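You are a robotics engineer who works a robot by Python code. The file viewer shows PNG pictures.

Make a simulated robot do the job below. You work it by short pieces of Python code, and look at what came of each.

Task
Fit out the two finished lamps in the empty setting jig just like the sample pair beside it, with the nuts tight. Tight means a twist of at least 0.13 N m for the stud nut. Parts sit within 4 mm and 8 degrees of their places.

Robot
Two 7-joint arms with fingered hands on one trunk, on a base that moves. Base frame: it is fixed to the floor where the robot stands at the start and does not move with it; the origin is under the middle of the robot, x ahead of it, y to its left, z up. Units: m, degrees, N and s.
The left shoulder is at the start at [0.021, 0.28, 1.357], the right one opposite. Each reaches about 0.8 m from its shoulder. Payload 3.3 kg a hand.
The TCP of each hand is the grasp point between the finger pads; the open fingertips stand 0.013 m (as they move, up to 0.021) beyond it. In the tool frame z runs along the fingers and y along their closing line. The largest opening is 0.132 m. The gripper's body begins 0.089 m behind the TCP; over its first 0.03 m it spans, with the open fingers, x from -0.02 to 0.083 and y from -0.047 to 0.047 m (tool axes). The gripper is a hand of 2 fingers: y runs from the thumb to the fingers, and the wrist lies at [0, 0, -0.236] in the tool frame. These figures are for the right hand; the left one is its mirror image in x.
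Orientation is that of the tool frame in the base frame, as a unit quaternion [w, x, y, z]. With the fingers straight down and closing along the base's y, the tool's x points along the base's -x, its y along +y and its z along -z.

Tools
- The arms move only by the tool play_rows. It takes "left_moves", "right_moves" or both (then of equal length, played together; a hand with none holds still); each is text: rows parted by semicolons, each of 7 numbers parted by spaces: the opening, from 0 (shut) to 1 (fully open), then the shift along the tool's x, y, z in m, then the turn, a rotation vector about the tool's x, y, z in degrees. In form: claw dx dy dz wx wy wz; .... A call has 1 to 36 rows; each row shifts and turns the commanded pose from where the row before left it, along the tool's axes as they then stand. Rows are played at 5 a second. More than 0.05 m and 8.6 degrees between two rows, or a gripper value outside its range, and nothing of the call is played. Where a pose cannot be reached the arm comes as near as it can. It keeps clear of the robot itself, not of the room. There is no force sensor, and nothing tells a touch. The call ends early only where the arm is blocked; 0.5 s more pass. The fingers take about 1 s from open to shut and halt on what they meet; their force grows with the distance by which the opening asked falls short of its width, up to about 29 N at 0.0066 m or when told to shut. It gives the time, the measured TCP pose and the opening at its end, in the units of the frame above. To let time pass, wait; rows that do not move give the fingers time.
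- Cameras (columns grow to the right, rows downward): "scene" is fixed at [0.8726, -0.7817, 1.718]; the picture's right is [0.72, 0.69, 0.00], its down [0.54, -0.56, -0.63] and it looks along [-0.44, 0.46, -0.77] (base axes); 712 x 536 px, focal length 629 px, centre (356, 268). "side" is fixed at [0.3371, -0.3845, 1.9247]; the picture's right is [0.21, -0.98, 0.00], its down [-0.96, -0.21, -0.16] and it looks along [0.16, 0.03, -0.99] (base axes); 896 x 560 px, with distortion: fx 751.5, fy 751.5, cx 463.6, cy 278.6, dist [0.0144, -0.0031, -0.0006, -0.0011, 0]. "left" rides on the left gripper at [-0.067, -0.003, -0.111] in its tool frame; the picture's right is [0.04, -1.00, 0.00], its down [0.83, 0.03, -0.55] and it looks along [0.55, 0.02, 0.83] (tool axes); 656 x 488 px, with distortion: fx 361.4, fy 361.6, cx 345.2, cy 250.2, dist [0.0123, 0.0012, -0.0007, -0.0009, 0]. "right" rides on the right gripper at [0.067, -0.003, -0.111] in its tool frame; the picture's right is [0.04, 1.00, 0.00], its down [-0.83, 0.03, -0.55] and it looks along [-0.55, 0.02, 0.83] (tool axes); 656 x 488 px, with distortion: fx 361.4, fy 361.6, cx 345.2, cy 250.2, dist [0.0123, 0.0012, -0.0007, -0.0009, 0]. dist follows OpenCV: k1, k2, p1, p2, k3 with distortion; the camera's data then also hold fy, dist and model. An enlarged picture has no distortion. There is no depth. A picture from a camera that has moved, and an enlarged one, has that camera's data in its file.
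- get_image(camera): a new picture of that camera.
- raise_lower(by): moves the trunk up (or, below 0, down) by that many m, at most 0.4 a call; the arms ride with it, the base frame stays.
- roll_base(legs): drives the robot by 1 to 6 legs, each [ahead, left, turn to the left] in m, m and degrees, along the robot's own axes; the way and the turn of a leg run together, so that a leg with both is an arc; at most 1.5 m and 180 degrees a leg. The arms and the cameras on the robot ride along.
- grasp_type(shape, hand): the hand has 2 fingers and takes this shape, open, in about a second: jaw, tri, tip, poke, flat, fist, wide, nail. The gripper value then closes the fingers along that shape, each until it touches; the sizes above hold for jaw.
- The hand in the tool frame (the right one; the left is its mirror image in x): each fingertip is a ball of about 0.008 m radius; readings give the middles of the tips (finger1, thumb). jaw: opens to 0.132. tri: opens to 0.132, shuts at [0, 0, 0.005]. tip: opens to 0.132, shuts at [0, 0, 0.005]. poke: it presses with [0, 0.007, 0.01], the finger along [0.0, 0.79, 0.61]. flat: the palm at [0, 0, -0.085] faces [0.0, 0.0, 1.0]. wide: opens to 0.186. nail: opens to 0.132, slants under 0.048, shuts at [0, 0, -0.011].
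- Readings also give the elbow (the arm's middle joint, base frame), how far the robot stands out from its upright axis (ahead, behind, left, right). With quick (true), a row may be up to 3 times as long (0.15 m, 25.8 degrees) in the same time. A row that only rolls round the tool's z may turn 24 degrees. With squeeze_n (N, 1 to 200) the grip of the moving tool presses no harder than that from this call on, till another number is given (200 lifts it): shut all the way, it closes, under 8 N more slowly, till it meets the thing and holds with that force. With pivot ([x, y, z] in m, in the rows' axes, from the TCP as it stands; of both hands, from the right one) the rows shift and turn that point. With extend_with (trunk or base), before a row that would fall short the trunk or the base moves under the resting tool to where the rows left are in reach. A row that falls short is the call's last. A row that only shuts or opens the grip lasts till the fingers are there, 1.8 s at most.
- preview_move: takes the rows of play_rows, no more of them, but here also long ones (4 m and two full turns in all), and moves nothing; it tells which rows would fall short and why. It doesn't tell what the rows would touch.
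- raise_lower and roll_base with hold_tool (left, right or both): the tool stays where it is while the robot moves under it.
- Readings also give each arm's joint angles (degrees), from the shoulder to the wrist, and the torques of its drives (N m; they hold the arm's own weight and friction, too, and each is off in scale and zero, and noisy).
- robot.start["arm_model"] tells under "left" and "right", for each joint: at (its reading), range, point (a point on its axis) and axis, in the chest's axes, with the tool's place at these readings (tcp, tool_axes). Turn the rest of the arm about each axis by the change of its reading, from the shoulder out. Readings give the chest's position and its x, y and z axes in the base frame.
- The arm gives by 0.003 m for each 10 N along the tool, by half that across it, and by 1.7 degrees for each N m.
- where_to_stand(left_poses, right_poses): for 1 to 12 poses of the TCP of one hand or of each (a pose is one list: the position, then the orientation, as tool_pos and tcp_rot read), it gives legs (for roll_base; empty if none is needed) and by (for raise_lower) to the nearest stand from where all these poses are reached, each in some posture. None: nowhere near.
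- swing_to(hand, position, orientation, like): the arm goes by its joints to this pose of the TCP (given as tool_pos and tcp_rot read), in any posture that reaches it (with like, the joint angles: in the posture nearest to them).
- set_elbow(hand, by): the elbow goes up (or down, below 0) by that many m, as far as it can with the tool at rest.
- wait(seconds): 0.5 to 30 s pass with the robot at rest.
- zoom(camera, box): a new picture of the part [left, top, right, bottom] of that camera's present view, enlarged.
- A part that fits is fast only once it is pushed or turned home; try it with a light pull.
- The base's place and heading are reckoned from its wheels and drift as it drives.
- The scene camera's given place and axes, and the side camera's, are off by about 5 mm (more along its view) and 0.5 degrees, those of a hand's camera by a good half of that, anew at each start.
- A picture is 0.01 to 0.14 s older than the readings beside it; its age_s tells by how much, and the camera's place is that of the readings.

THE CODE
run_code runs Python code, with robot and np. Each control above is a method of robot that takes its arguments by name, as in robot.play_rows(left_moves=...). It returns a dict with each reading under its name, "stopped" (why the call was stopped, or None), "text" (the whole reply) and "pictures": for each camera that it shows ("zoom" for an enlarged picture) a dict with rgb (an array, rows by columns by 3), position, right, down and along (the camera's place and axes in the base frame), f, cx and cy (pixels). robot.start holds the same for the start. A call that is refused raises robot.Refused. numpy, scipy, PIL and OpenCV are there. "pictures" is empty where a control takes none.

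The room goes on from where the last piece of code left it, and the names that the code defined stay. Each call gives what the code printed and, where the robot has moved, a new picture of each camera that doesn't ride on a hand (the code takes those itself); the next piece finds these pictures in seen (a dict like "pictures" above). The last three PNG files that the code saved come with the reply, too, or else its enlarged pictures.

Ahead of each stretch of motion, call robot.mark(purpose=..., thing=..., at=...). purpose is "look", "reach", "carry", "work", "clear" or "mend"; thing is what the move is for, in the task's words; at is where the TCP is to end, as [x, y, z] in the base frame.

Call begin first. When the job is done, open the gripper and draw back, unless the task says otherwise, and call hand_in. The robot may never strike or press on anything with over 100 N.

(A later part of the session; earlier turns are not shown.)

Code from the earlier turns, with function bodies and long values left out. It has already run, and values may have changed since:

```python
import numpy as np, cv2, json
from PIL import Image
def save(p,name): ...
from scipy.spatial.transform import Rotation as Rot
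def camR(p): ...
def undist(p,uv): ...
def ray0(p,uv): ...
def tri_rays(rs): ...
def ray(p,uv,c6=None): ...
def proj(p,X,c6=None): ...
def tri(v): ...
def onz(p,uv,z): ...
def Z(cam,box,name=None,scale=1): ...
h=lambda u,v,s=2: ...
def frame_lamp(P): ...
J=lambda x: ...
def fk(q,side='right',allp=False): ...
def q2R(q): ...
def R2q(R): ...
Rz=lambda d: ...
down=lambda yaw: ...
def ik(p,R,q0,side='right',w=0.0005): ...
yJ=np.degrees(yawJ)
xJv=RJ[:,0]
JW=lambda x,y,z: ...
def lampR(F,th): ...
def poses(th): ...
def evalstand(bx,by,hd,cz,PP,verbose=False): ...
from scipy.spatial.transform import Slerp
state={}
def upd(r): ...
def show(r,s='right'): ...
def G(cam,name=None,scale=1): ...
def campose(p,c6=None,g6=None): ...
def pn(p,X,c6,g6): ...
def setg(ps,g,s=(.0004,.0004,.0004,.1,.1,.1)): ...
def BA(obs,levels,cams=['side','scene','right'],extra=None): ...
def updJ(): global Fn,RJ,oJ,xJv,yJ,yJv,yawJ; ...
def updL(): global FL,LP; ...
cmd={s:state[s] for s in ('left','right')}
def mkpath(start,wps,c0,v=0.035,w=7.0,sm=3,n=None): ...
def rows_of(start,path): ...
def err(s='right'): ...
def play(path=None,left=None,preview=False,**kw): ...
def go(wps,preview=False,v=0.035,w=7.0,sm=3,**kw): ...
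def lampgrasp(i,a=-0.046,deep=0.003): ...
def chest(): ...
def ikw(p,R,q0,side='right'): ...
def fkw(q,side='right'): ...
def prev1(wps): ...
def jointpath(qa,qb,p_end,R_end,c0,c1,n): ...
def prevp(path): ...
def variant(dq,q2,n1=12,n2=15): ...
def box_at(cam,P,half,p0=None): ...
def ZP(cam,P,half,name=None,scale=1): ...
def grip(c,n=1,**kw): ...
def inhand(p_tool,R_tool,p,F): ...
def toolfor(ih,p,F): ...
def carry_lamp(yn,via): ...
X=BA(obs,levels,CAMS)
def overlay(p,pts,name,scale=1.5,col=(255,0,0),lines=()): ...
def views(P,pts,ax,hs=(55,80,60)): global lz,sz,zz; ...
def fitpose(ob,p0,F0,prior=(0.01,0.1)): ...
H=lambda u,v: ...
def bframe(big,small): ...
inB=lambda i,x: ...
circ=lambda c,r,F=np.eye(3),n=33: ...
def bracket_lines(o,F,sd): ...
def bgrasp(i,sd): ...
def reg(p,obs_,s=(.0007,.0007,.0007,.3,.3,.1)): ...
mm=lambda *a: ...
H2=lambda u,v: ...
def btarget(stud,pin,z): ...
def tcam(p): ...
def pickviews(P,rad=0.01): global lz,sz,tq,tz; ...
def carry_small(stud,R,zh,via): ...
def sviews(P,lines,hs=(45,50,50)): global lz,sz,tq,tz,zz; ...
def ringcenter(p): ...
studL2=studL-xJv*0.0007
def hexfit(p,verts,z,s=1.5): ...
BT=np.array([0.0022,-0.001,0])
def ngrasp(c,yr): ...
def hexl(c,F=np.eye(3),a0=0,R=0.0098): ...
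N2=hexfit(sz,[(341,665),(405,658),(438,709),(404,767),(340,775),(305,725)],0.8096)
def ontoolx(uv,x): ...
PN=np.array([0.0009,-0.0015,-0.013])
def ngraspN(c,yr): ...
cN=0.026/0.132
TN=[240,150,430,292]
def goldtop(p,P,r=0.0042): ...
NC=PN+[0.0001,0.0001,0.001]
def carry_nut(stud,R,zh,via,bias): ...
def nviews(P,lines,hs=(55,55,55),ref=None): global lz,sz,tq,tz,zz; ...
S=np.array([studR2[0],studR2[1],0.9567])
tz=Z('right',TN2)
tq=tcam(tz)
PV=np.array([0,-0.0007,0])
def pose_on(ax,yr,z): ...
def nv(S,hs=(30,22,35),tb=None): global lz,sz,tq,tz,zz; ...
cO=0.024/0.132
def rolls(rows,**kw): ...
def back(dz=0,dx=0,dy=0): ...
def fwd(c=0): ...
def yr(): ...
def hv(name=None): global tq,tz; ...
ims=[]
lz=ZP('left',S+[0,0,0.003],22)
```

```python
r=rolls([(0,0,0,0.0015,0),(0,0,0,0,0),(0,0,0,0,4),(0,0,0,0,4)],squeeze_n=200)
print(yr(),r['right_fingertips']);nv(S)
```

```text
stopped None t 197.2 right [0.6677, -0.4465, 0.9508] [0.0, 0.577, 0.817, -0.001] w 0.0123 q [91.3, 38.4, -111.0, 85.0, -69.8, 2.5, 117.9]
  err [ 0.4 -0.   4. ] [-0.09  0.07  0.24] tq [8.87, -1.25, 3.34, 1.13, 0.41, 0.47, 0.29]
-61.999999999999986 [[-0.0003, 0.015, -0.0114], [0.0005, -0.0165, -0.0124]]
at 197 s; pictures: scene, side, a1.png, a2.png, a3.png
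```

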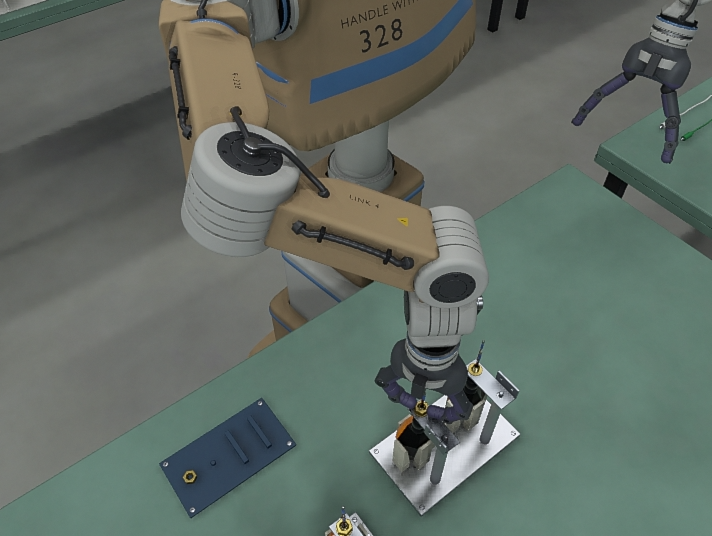

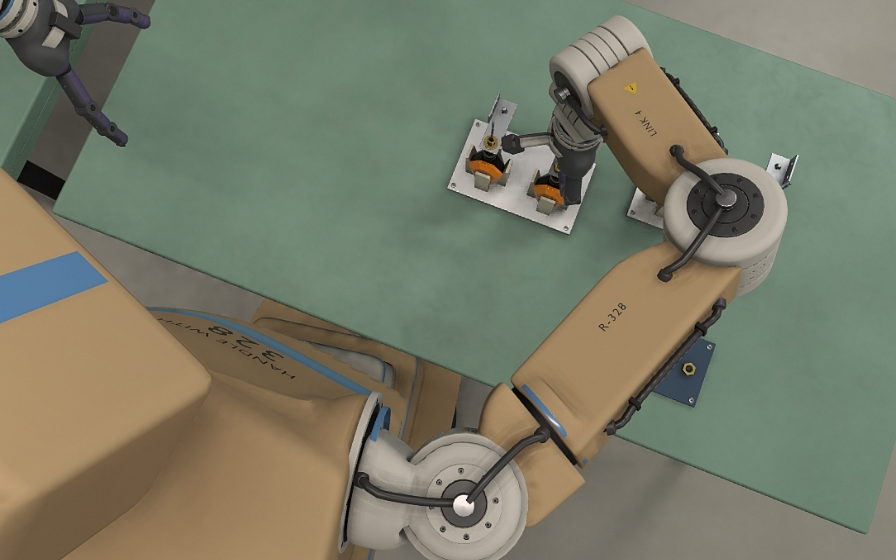

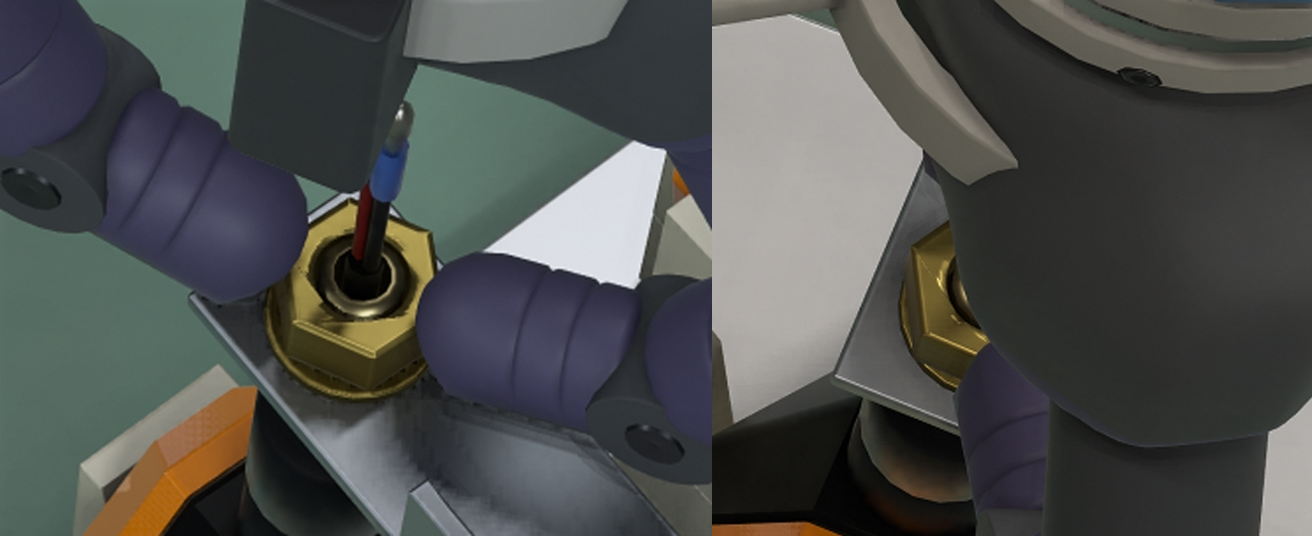

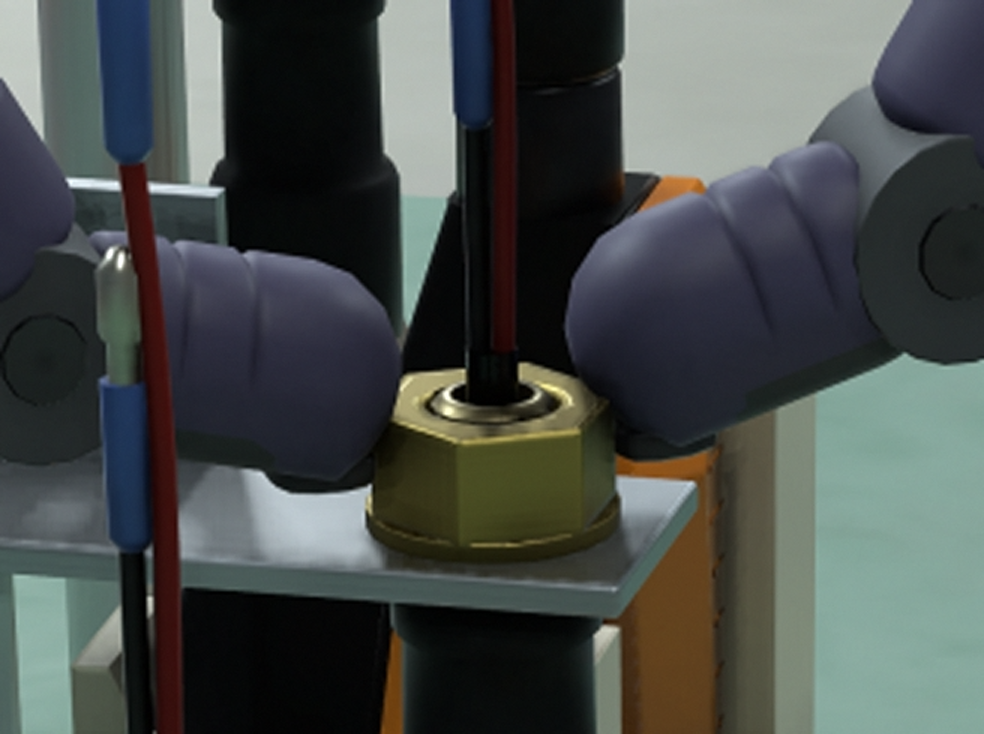

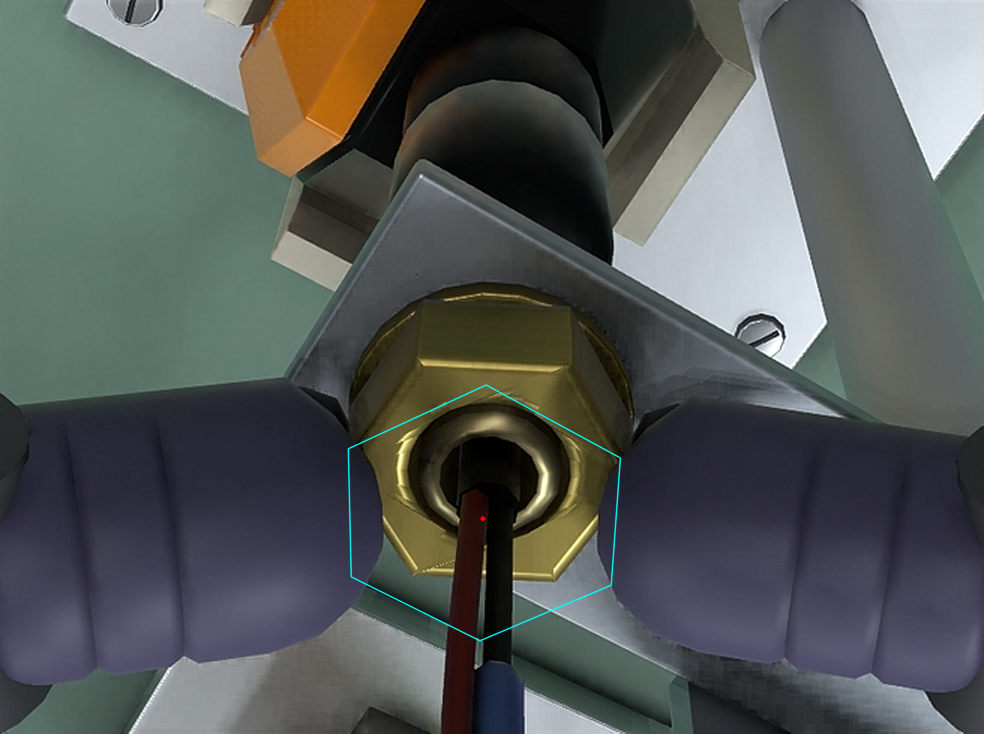

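```python
print(N2,BT,PN,cN)
c2=N2[0]
def hexw(c,yr): return hexl(c,np.eye(3),yJ+yr,0.0098)
a=overlay(ZP('scene',c2,18),[c2],None,1,lines=[hexw(c2,61)]);b=overlay(ZP('side',c2,18),[c2],None,1,lines=[hexw(c2,61)])
Image.fromarray(np.hstack([a[:536],b[:536]])).save('a1.png')
gn,Rn=ngraspN(c2,61);print(gn)
```

```text
(array([ 0.4574, -0.7014,  0.8096]), np.float64(-7.911987106036827), np.float64(0.009756993854804837)) [ 0.0022 -0.001   0.    ] [ 0.0009 -0.0015 -0.013 ] 0.19696969696969696
[ 0.4536 -0.6988  0.7984]
at 197 s; pictures: a1.png
```

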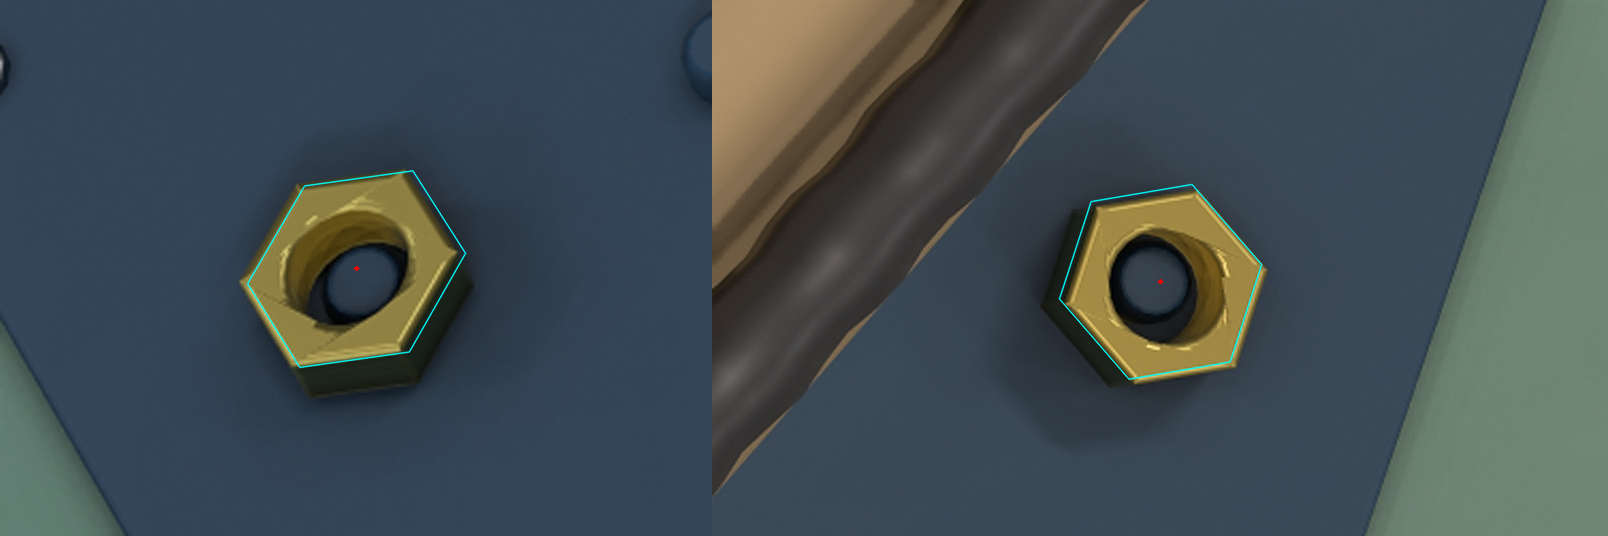

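```python
c2=N2[0]+np.array([-0.0004,-0.0006,0]);gn,Rn=ngraspN(c2,61)
p,R=cmd['right']
hov=gn+[0,0,0.011]
up=np.array([p[0],p[1],1.03])
path1=[(p,R,cN)]
wps=[(p+[0,0,0.02],R,cN,0.015),(up,down(yJ-45),cN,0.028),(np.array([0.59,-0.51,1.03]),down(yJ-12),cN),(np.array([0.475,-0.67,0.89]),down(yJ+50),cN),(hov+[0,0,0.03],Rn,cN),(hov,Rn,cN,0.018)]
path2=mkpath(cmd['right'],wps,cN,v=0.04,w=8,sm=3)
print(len(path2))
print(np.round([J(q[0]) for q in path2[:12]],0))
play(path1+path2,preview=True)
```

```text
22
[[ -50.  -99.  950.]
 [ -50.  -99.  960.]
 [ -50.  -99.  979.]
 [ -50.  -99. 1003.]
 [ -55. -105. 1021.]
 [ -66. -117. 1030.]
 [ -81. -134. 1030.]
 [ -96. -151. 1030.]
 [-111. -169. 1027.]
 [-124. -189. 1017.]
 [-135. -210. 1000.]
 [-146. -232.  983.]]
every row is in reach
right fingertips at the last pose, as now bent (base frame): [[0.442, -0.69, 0.822], [0.467, -0.709, 0.823]]
at 197 s; pictures: scene, side
```

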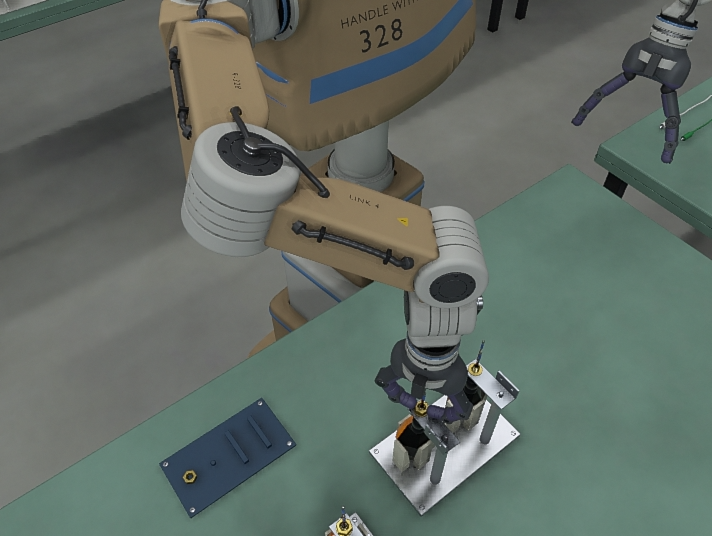

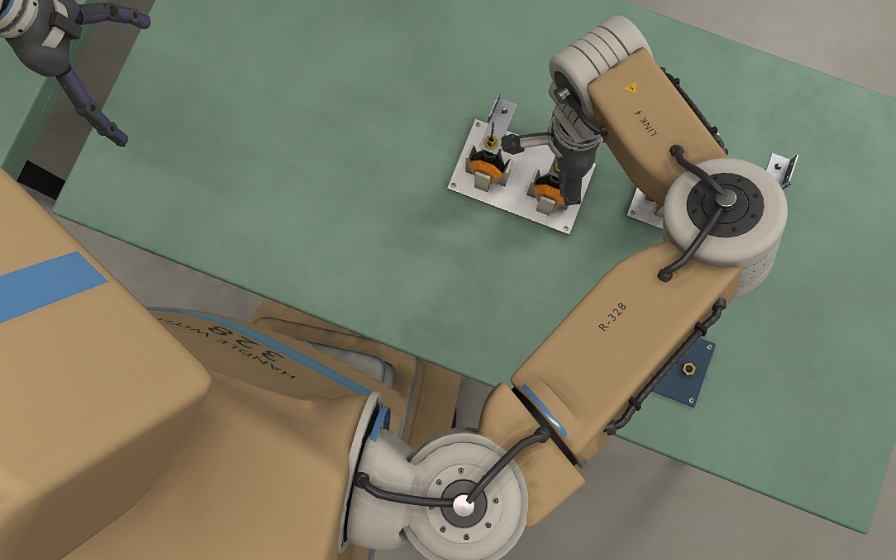

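```python
robot.mark(purpose='clear',thing='right lamp nut',at=[float(x) for x in p])
play(path1)
up=np.array([p[0],p[1],1.04])
wps=[(p+[0,0,0.02],R,cN,0.015),(up,down(yJ-45),cN,0.028),(np.array([0.59,-0.51,1.035]),down(yJ-12),cN),(np.array([0.475,-0.67,0.89]),down(yJ+50),cN),(hov+[0,0,0.03],Rn,cN),(hov,Rn,cN,0.018)]
robot.mark(purpose='reach',thing='second nut',at=[float(x) for x in gn])
r=go(wps,v=0.04,w=8,sm=3);print(r['right_joint torques'])
tz=Z('right',TN);tq=tcam(tz)
p,R=state['right'];ct=R.T@(c2-p);print(ct)
overlay(tq,[PN,ct],'a1.png',1.5,lines=[hexl(ct),hexl(np.array([PN[0],PN[1],ct[2]]))])
a=overlay(ZP('scene',c2,30),[c2],None,1);b=overlay(ZP('side',c2,30),[c2],None,1)
Image.fromarray(np.hstack([a[:536],b[:536]])).save('a2.png')
lz=ZP('left',S+[0,0,0.003],70);Image.fromarray(np.ascontiguousarray(overlay(lz,[],None,1.5)[::-1,::-1])).save('a3.png')
```

```text
stopped None t 198.3 right [0.6685, -0.4467, 0.9471] [-0.001, 0.579, 0.815, -0.001] w 0.0267 q [90.9, 38.4, -111.0, 85.2, -69.5, 2.1, 118.4]
  err [ 1.2 -0.2  0.3] [-0.03  0.16 -0.08]
stopped None t 203.6 right [0.4523, -0.699, 0.8112] [-0.001, -0.44, 0.898, 0.0] w 0.0267 q [79.2, 75.2, -142.7, 84.0, -26.6, 2.5, -39.8]
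  err [-0.9  0.4  1.8] [-0.05  0.1  -0.09]
[5.65, 2.22, 1.88, -0.06, -0.21, -0.12, 0.07]
[-0.0005 -0.0055  0.0016]
at 204 s; pictures: scene, side, a1.png, a2.png, a3.png
```

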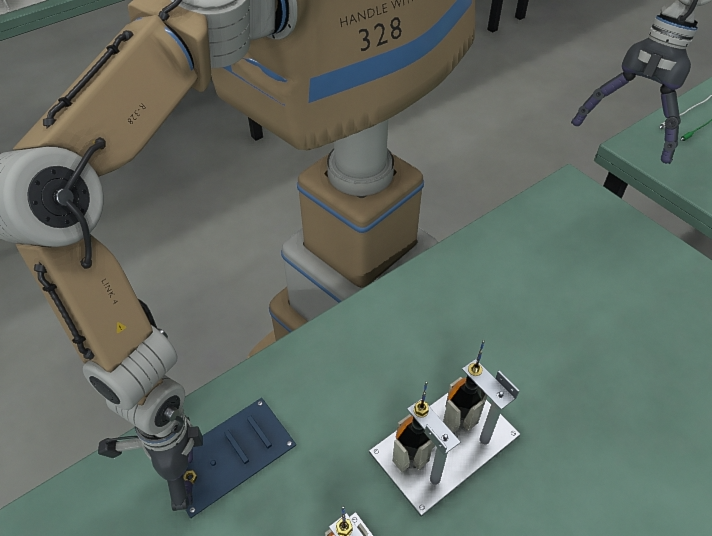

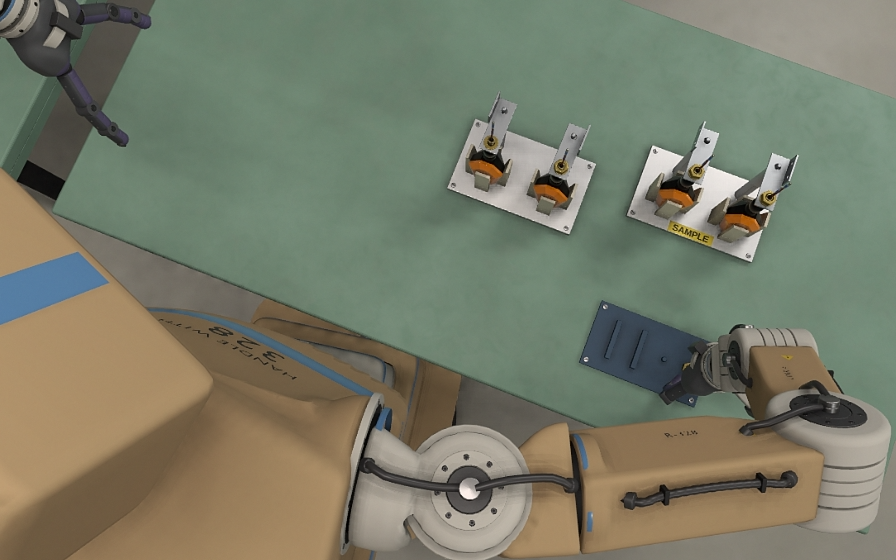

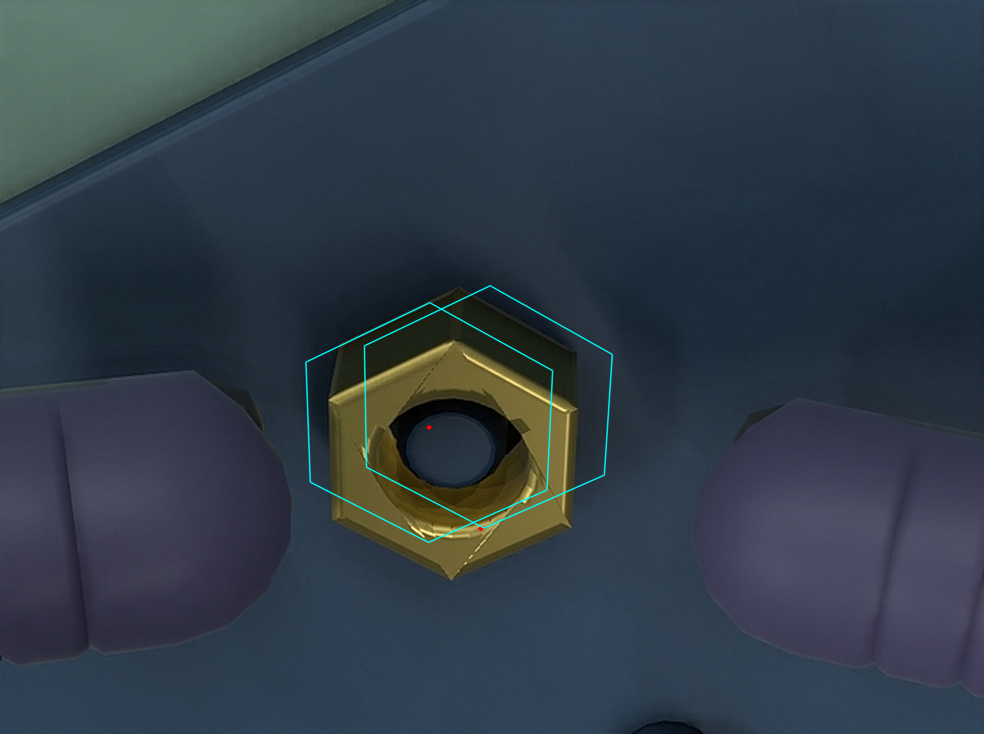

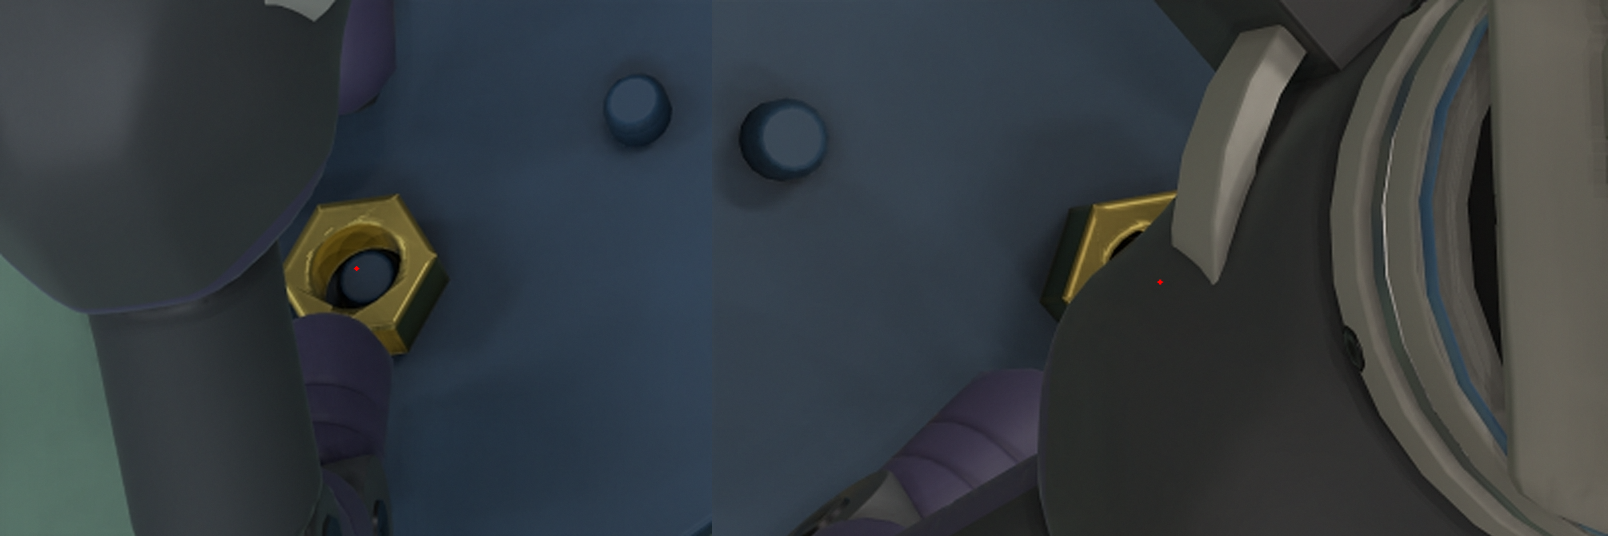

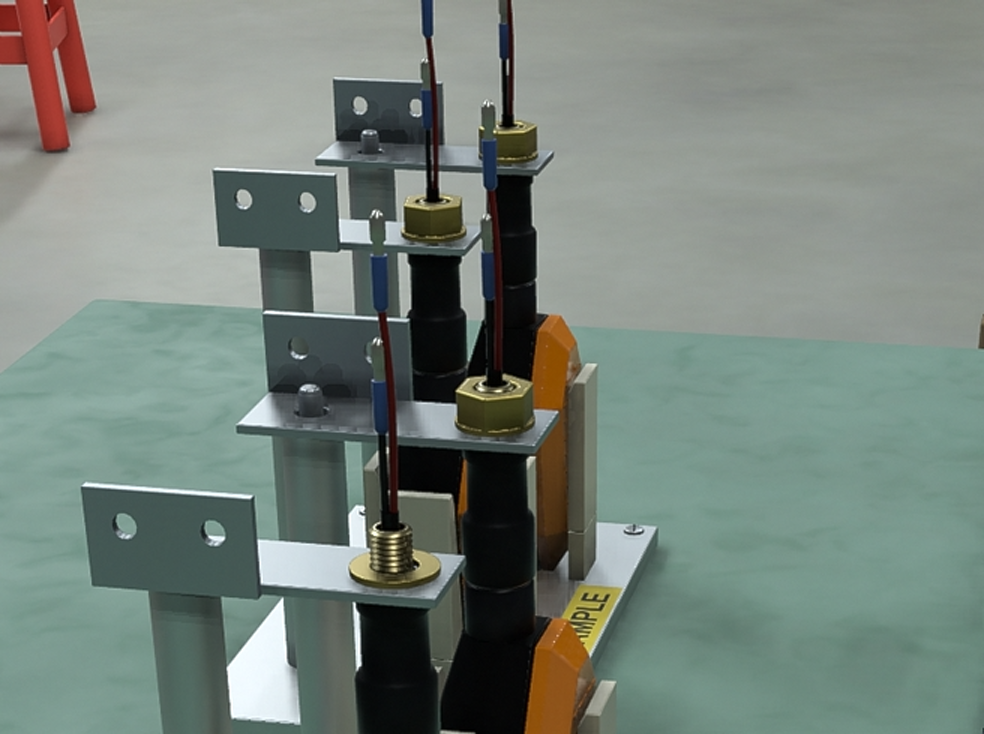

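```python
V=[(455,340),(578,408),(572,527),(452,581),(332,519),(329,400)]
for z in (-0.003,-0.0017,0,0.0016):
    c,a,rr=hexfit(tq,V,z);print(z,np.round(c*1000,2),round(a,1),round(rr*1000,2))
```

```text
-0.003 [-0.73 -3.63 -3.  ] -0.0 9.65
-0.0017 [-1.54 -3.67 -1.7 ] -0.0 9.77
0 [-2.61 -3.73  0.  ] -0.0 9.92
0.0016 [-3.62 -3.79  1.6 ] -0.0 10.06
at 204 s; pictures: none, as the robot has not moved
```

```python
p,R=cmd['right'];pc=p+R@np.array([-0.0024,-0.0022,0]);pg=pc.copy();pg[2]=0.7962
r=go([(pc+[0,0,-0.003],R,cN,0.004),(pg,R,cN,0.005)],sm=1.5);print(r['right_joint torques'])
tz=Z('right',TN);tq=tcam(tz);overlay(tq,[NC],'a1.png',1.5,lines=[hexl(NC)])
a=overlay(ZP('scene',c2,30),[c2],'a2.png',1)
```

```text
stopped None t 204.8 right [0.4578, -0.6981, 0.8002] [0.0, -0.439, 0.898, -0.002] w 0.0278 q [70.7, 74.0, -134.0, 80.8, -27.0, 2.7, -40.7]
  err [1.4 0.7 4. ] [-0.21 -0.1  -0.19]
[3.73, 2.5, 1.54, -0.19, 0.04, -0.06, 0.0]
at 205 s; pictures: scene, side, a1.png, a2.png
```

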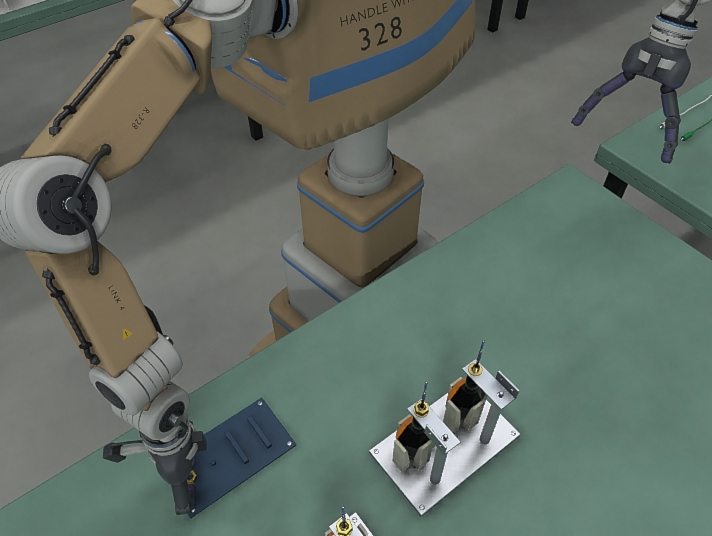

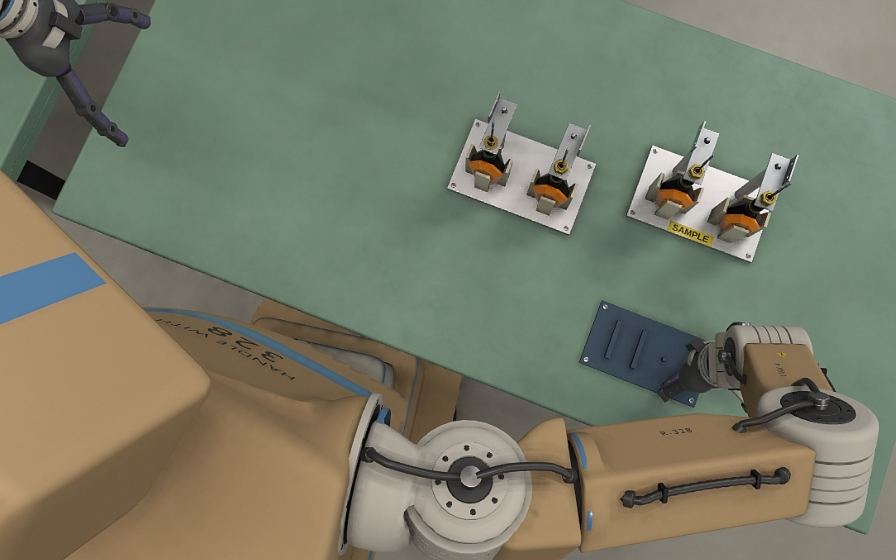

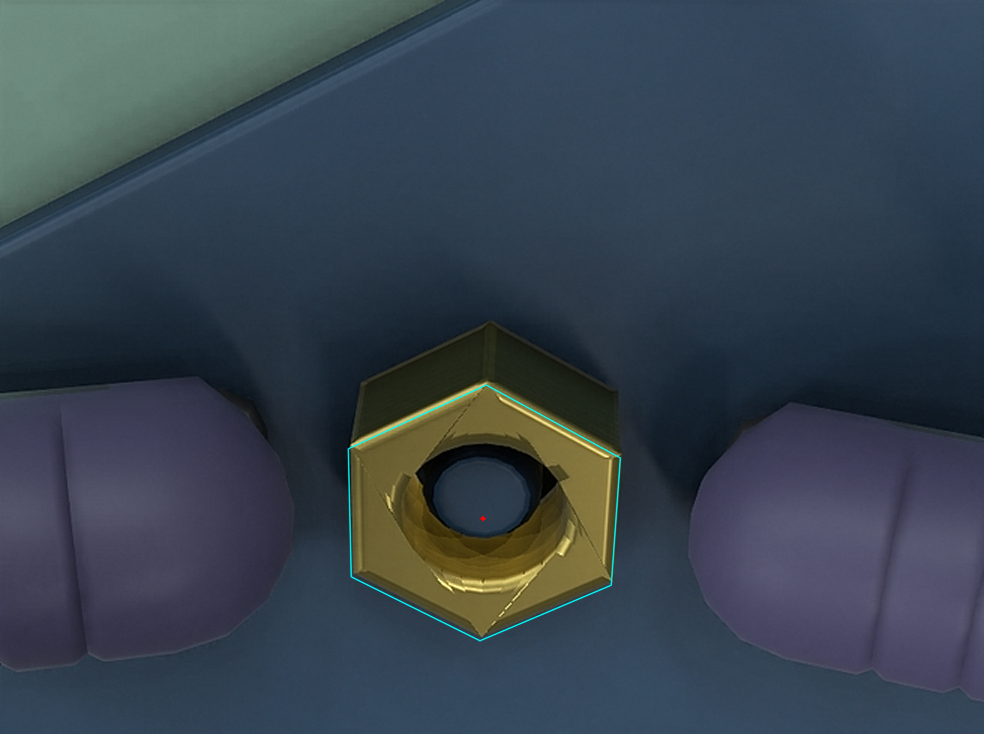

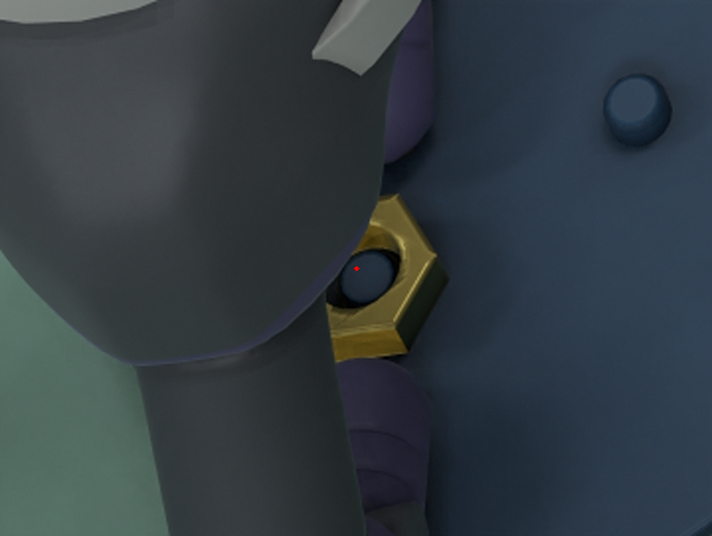

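```python
r=grip(0.0,squeeze_n=5)
p,R=cmd['right']
SL=np.array([studL2[0],studL2[1],0.9567])
robot.mark(purpose='carry',thing='nut onto the left lamp',at=[float(SL[0]),float(SL[1]),1.029])
r=go([(p+[0,0,0.022],R,0,0.007)],sm=1.5)
tz=Z('right',TN);tq=tcam(tz);overlay(tq,[NC],'a1.png',1.5,lines=[hexl(NC)])
ln=[circ(SL,0.005),[SL,SL+[0,0,0.065]]]
a=overlay(ZP('scene',SL+[0,0,0.025],35),[X['pinL']],None,1,lines=ln);b=overlay(ZP('side',SL+[0,0,0.02],30),[X['pinL']],None,1,lines=ln)
Image.fromarray(np.hstack([a[:536],b[:536]])).save('a2.png')
lz=ZP('left',SL+[0,0,0.025],75);Image.fromarray(np.ascontiguousarray(overlay(lz,[X['pinL'],X['pinR']],None,1.5,lines=ln)[::-1,::-1])).save('a3.png')
```

```text
stopped None t 205.5 right [0.4575, -0.6976, 0.801] [0.0, -0.439, 0.898, -0.002] w 0.0183 q [70.8, 74.0, -134.0, 80.8, -27.1, 2.7, -40.7]
  err [1.1 1.2 4.8] [-0.21 -0.1  -0.19]
stopped None t 206.9 right [0.4575, -0.699, 0.8211] [-0.001, -0.44, 0.898, 0.0] w 0.0138 q [67.0, 78.7, -122.1, 84.1, -34.8, 0.3, -44.7]
  err [ 1.1 -0.2  2.9] [-0.05  0.1  -0.09]
at 207 s; pictures: scene, side, a1.png, a2.png, a3.png
```

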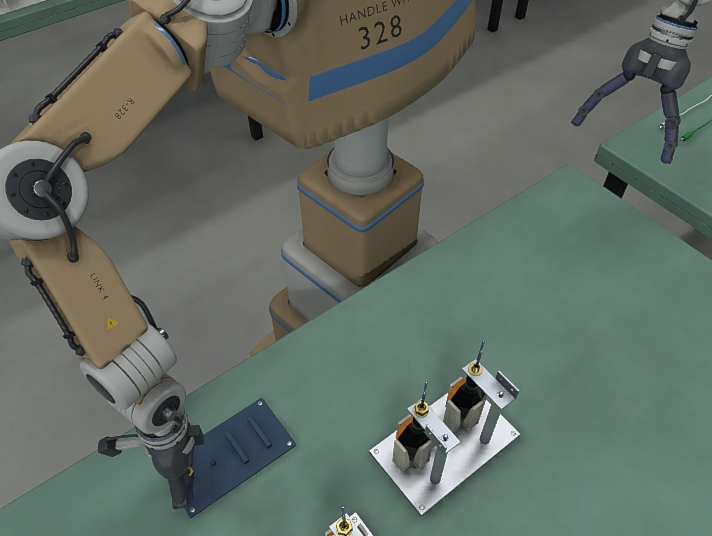

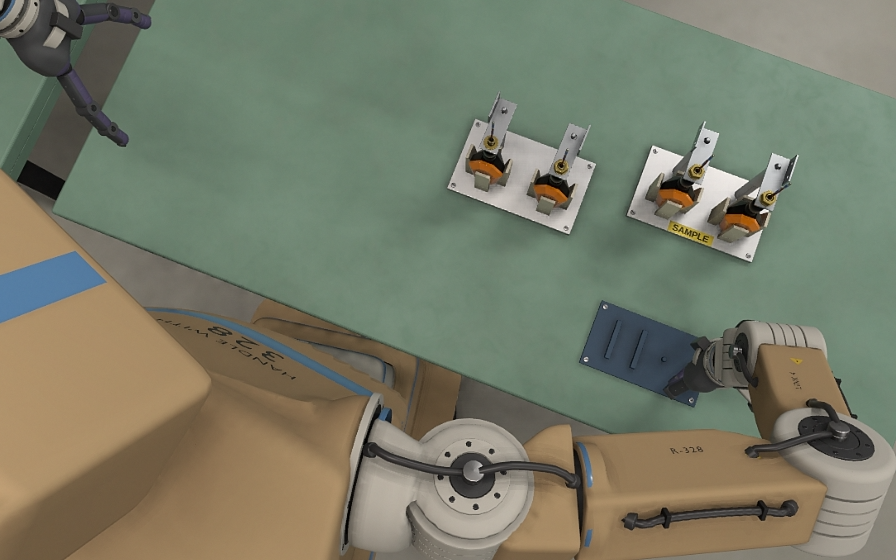

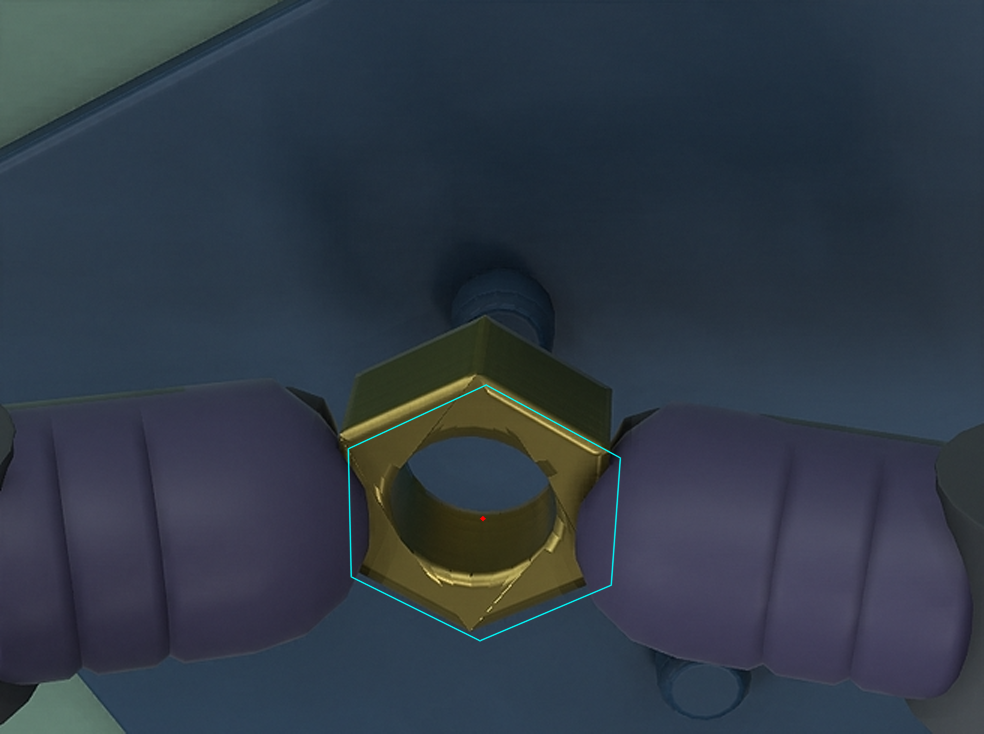

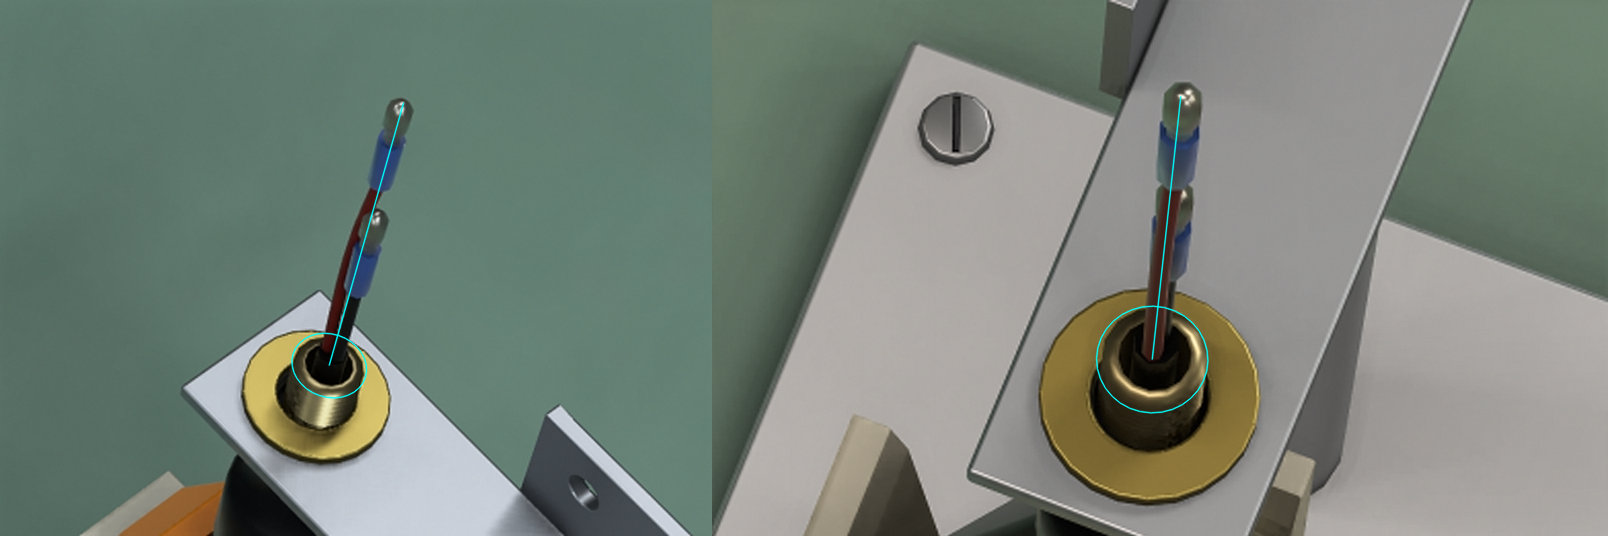

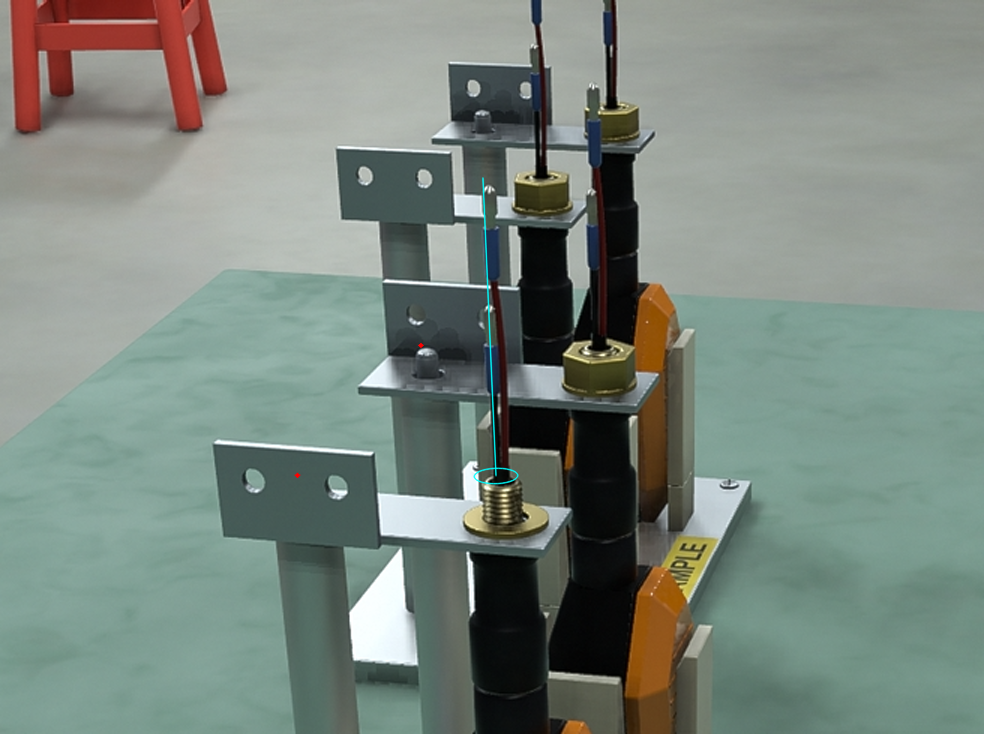

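```python
R86=down(yJ+86)
NC2=NC+np.array([0.0004,-0.0007,0.0003])
ph=SL-np.array([0.0015,-0.0014,0])-R86@np.array([0.0004,-0.0014,0]);ph[2]=1.029
p0,R0=cmd['right'];sl=Slerp([0,1],Rot.from_matrix([R0,R86]))
wps=[(np.array([0.52,-0.55,0.95]),sl(0.5).as_matrix(),0),(JW(-135,-35,1.035),R86,0),(ph-xJv*0.05+[0,0,0.008],R86,0),(ph,R86,0,0.02)]
path=mkpath(cmd['right'],wps,0,v=0.035,w=7,sm=3);print(len(path));print(np.round([J(q[0]) for q in path],0))
ax=ph+R86@PV
rest=[(*pose_on(ax,86,0.948),0),(*pose_on(ax,26,0.948),0),(*pose_on(ax,-34,0.948),0)]
play(path+rest,preview=True)
```

```text
19
[[-218. -375.  823.]
 [-215. -360.  836.]
 [-208. -336.  856.]
 [-202. -310.  877.]
 [-195. -285.  898.]
 [-189. -260.  920.]
 [-182. -234.  940.]
 [-175. -206.  957.]
 [-168. -176.  972.]
 [-161. -146.  985.]
 [-154. -116.  999.]
 [-147.  -85. 1012.]
 [-138.  -56. 1025.]
 [-125.  -28. 1033.]
 [-106.   -8. 1036.]
 [ -85.    1. 1034.]
 [ -67.    2. 1032.]
 [ -56.    2. 1030.]
 [ -52.    2. 1029.]]
every row is in reach
right fingertips at the last pose, as now bent (base frame): [[0.691, -0.336, 0.961], [0.672, -0.357, 0.961]]
at 207 s; pictures: scene, side
```

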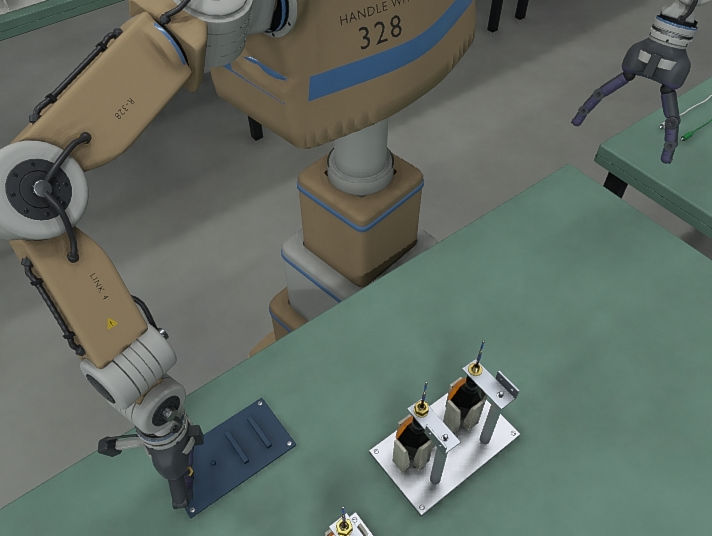

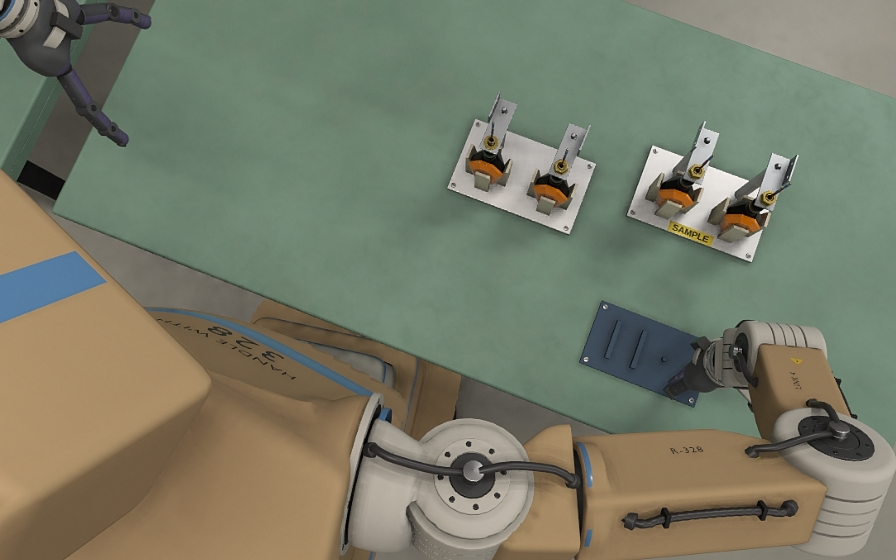

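```python
r=play(path)
vl=[SL,SL+[0,0,0.083]]
nviews(SL+[0,0,0.045],[vl,circ(SL,0.005)],hs=(50,75,45),ref=NC2)
```

```text
stopped None t 211.6 right [0.6824, -0.3459, 1.0296] [0.0, -0.624, 0.781, 0.002] w 0.0128 q [104.0, 22.6, -117.1, 87.1, -68.7, 13.8, -12.5]
  err [2.  0.6 0.6] [ 0.18  0.14 -0.05]
at 212 s; pictures: scene, side, a1.png, a2.png, a3.png
```

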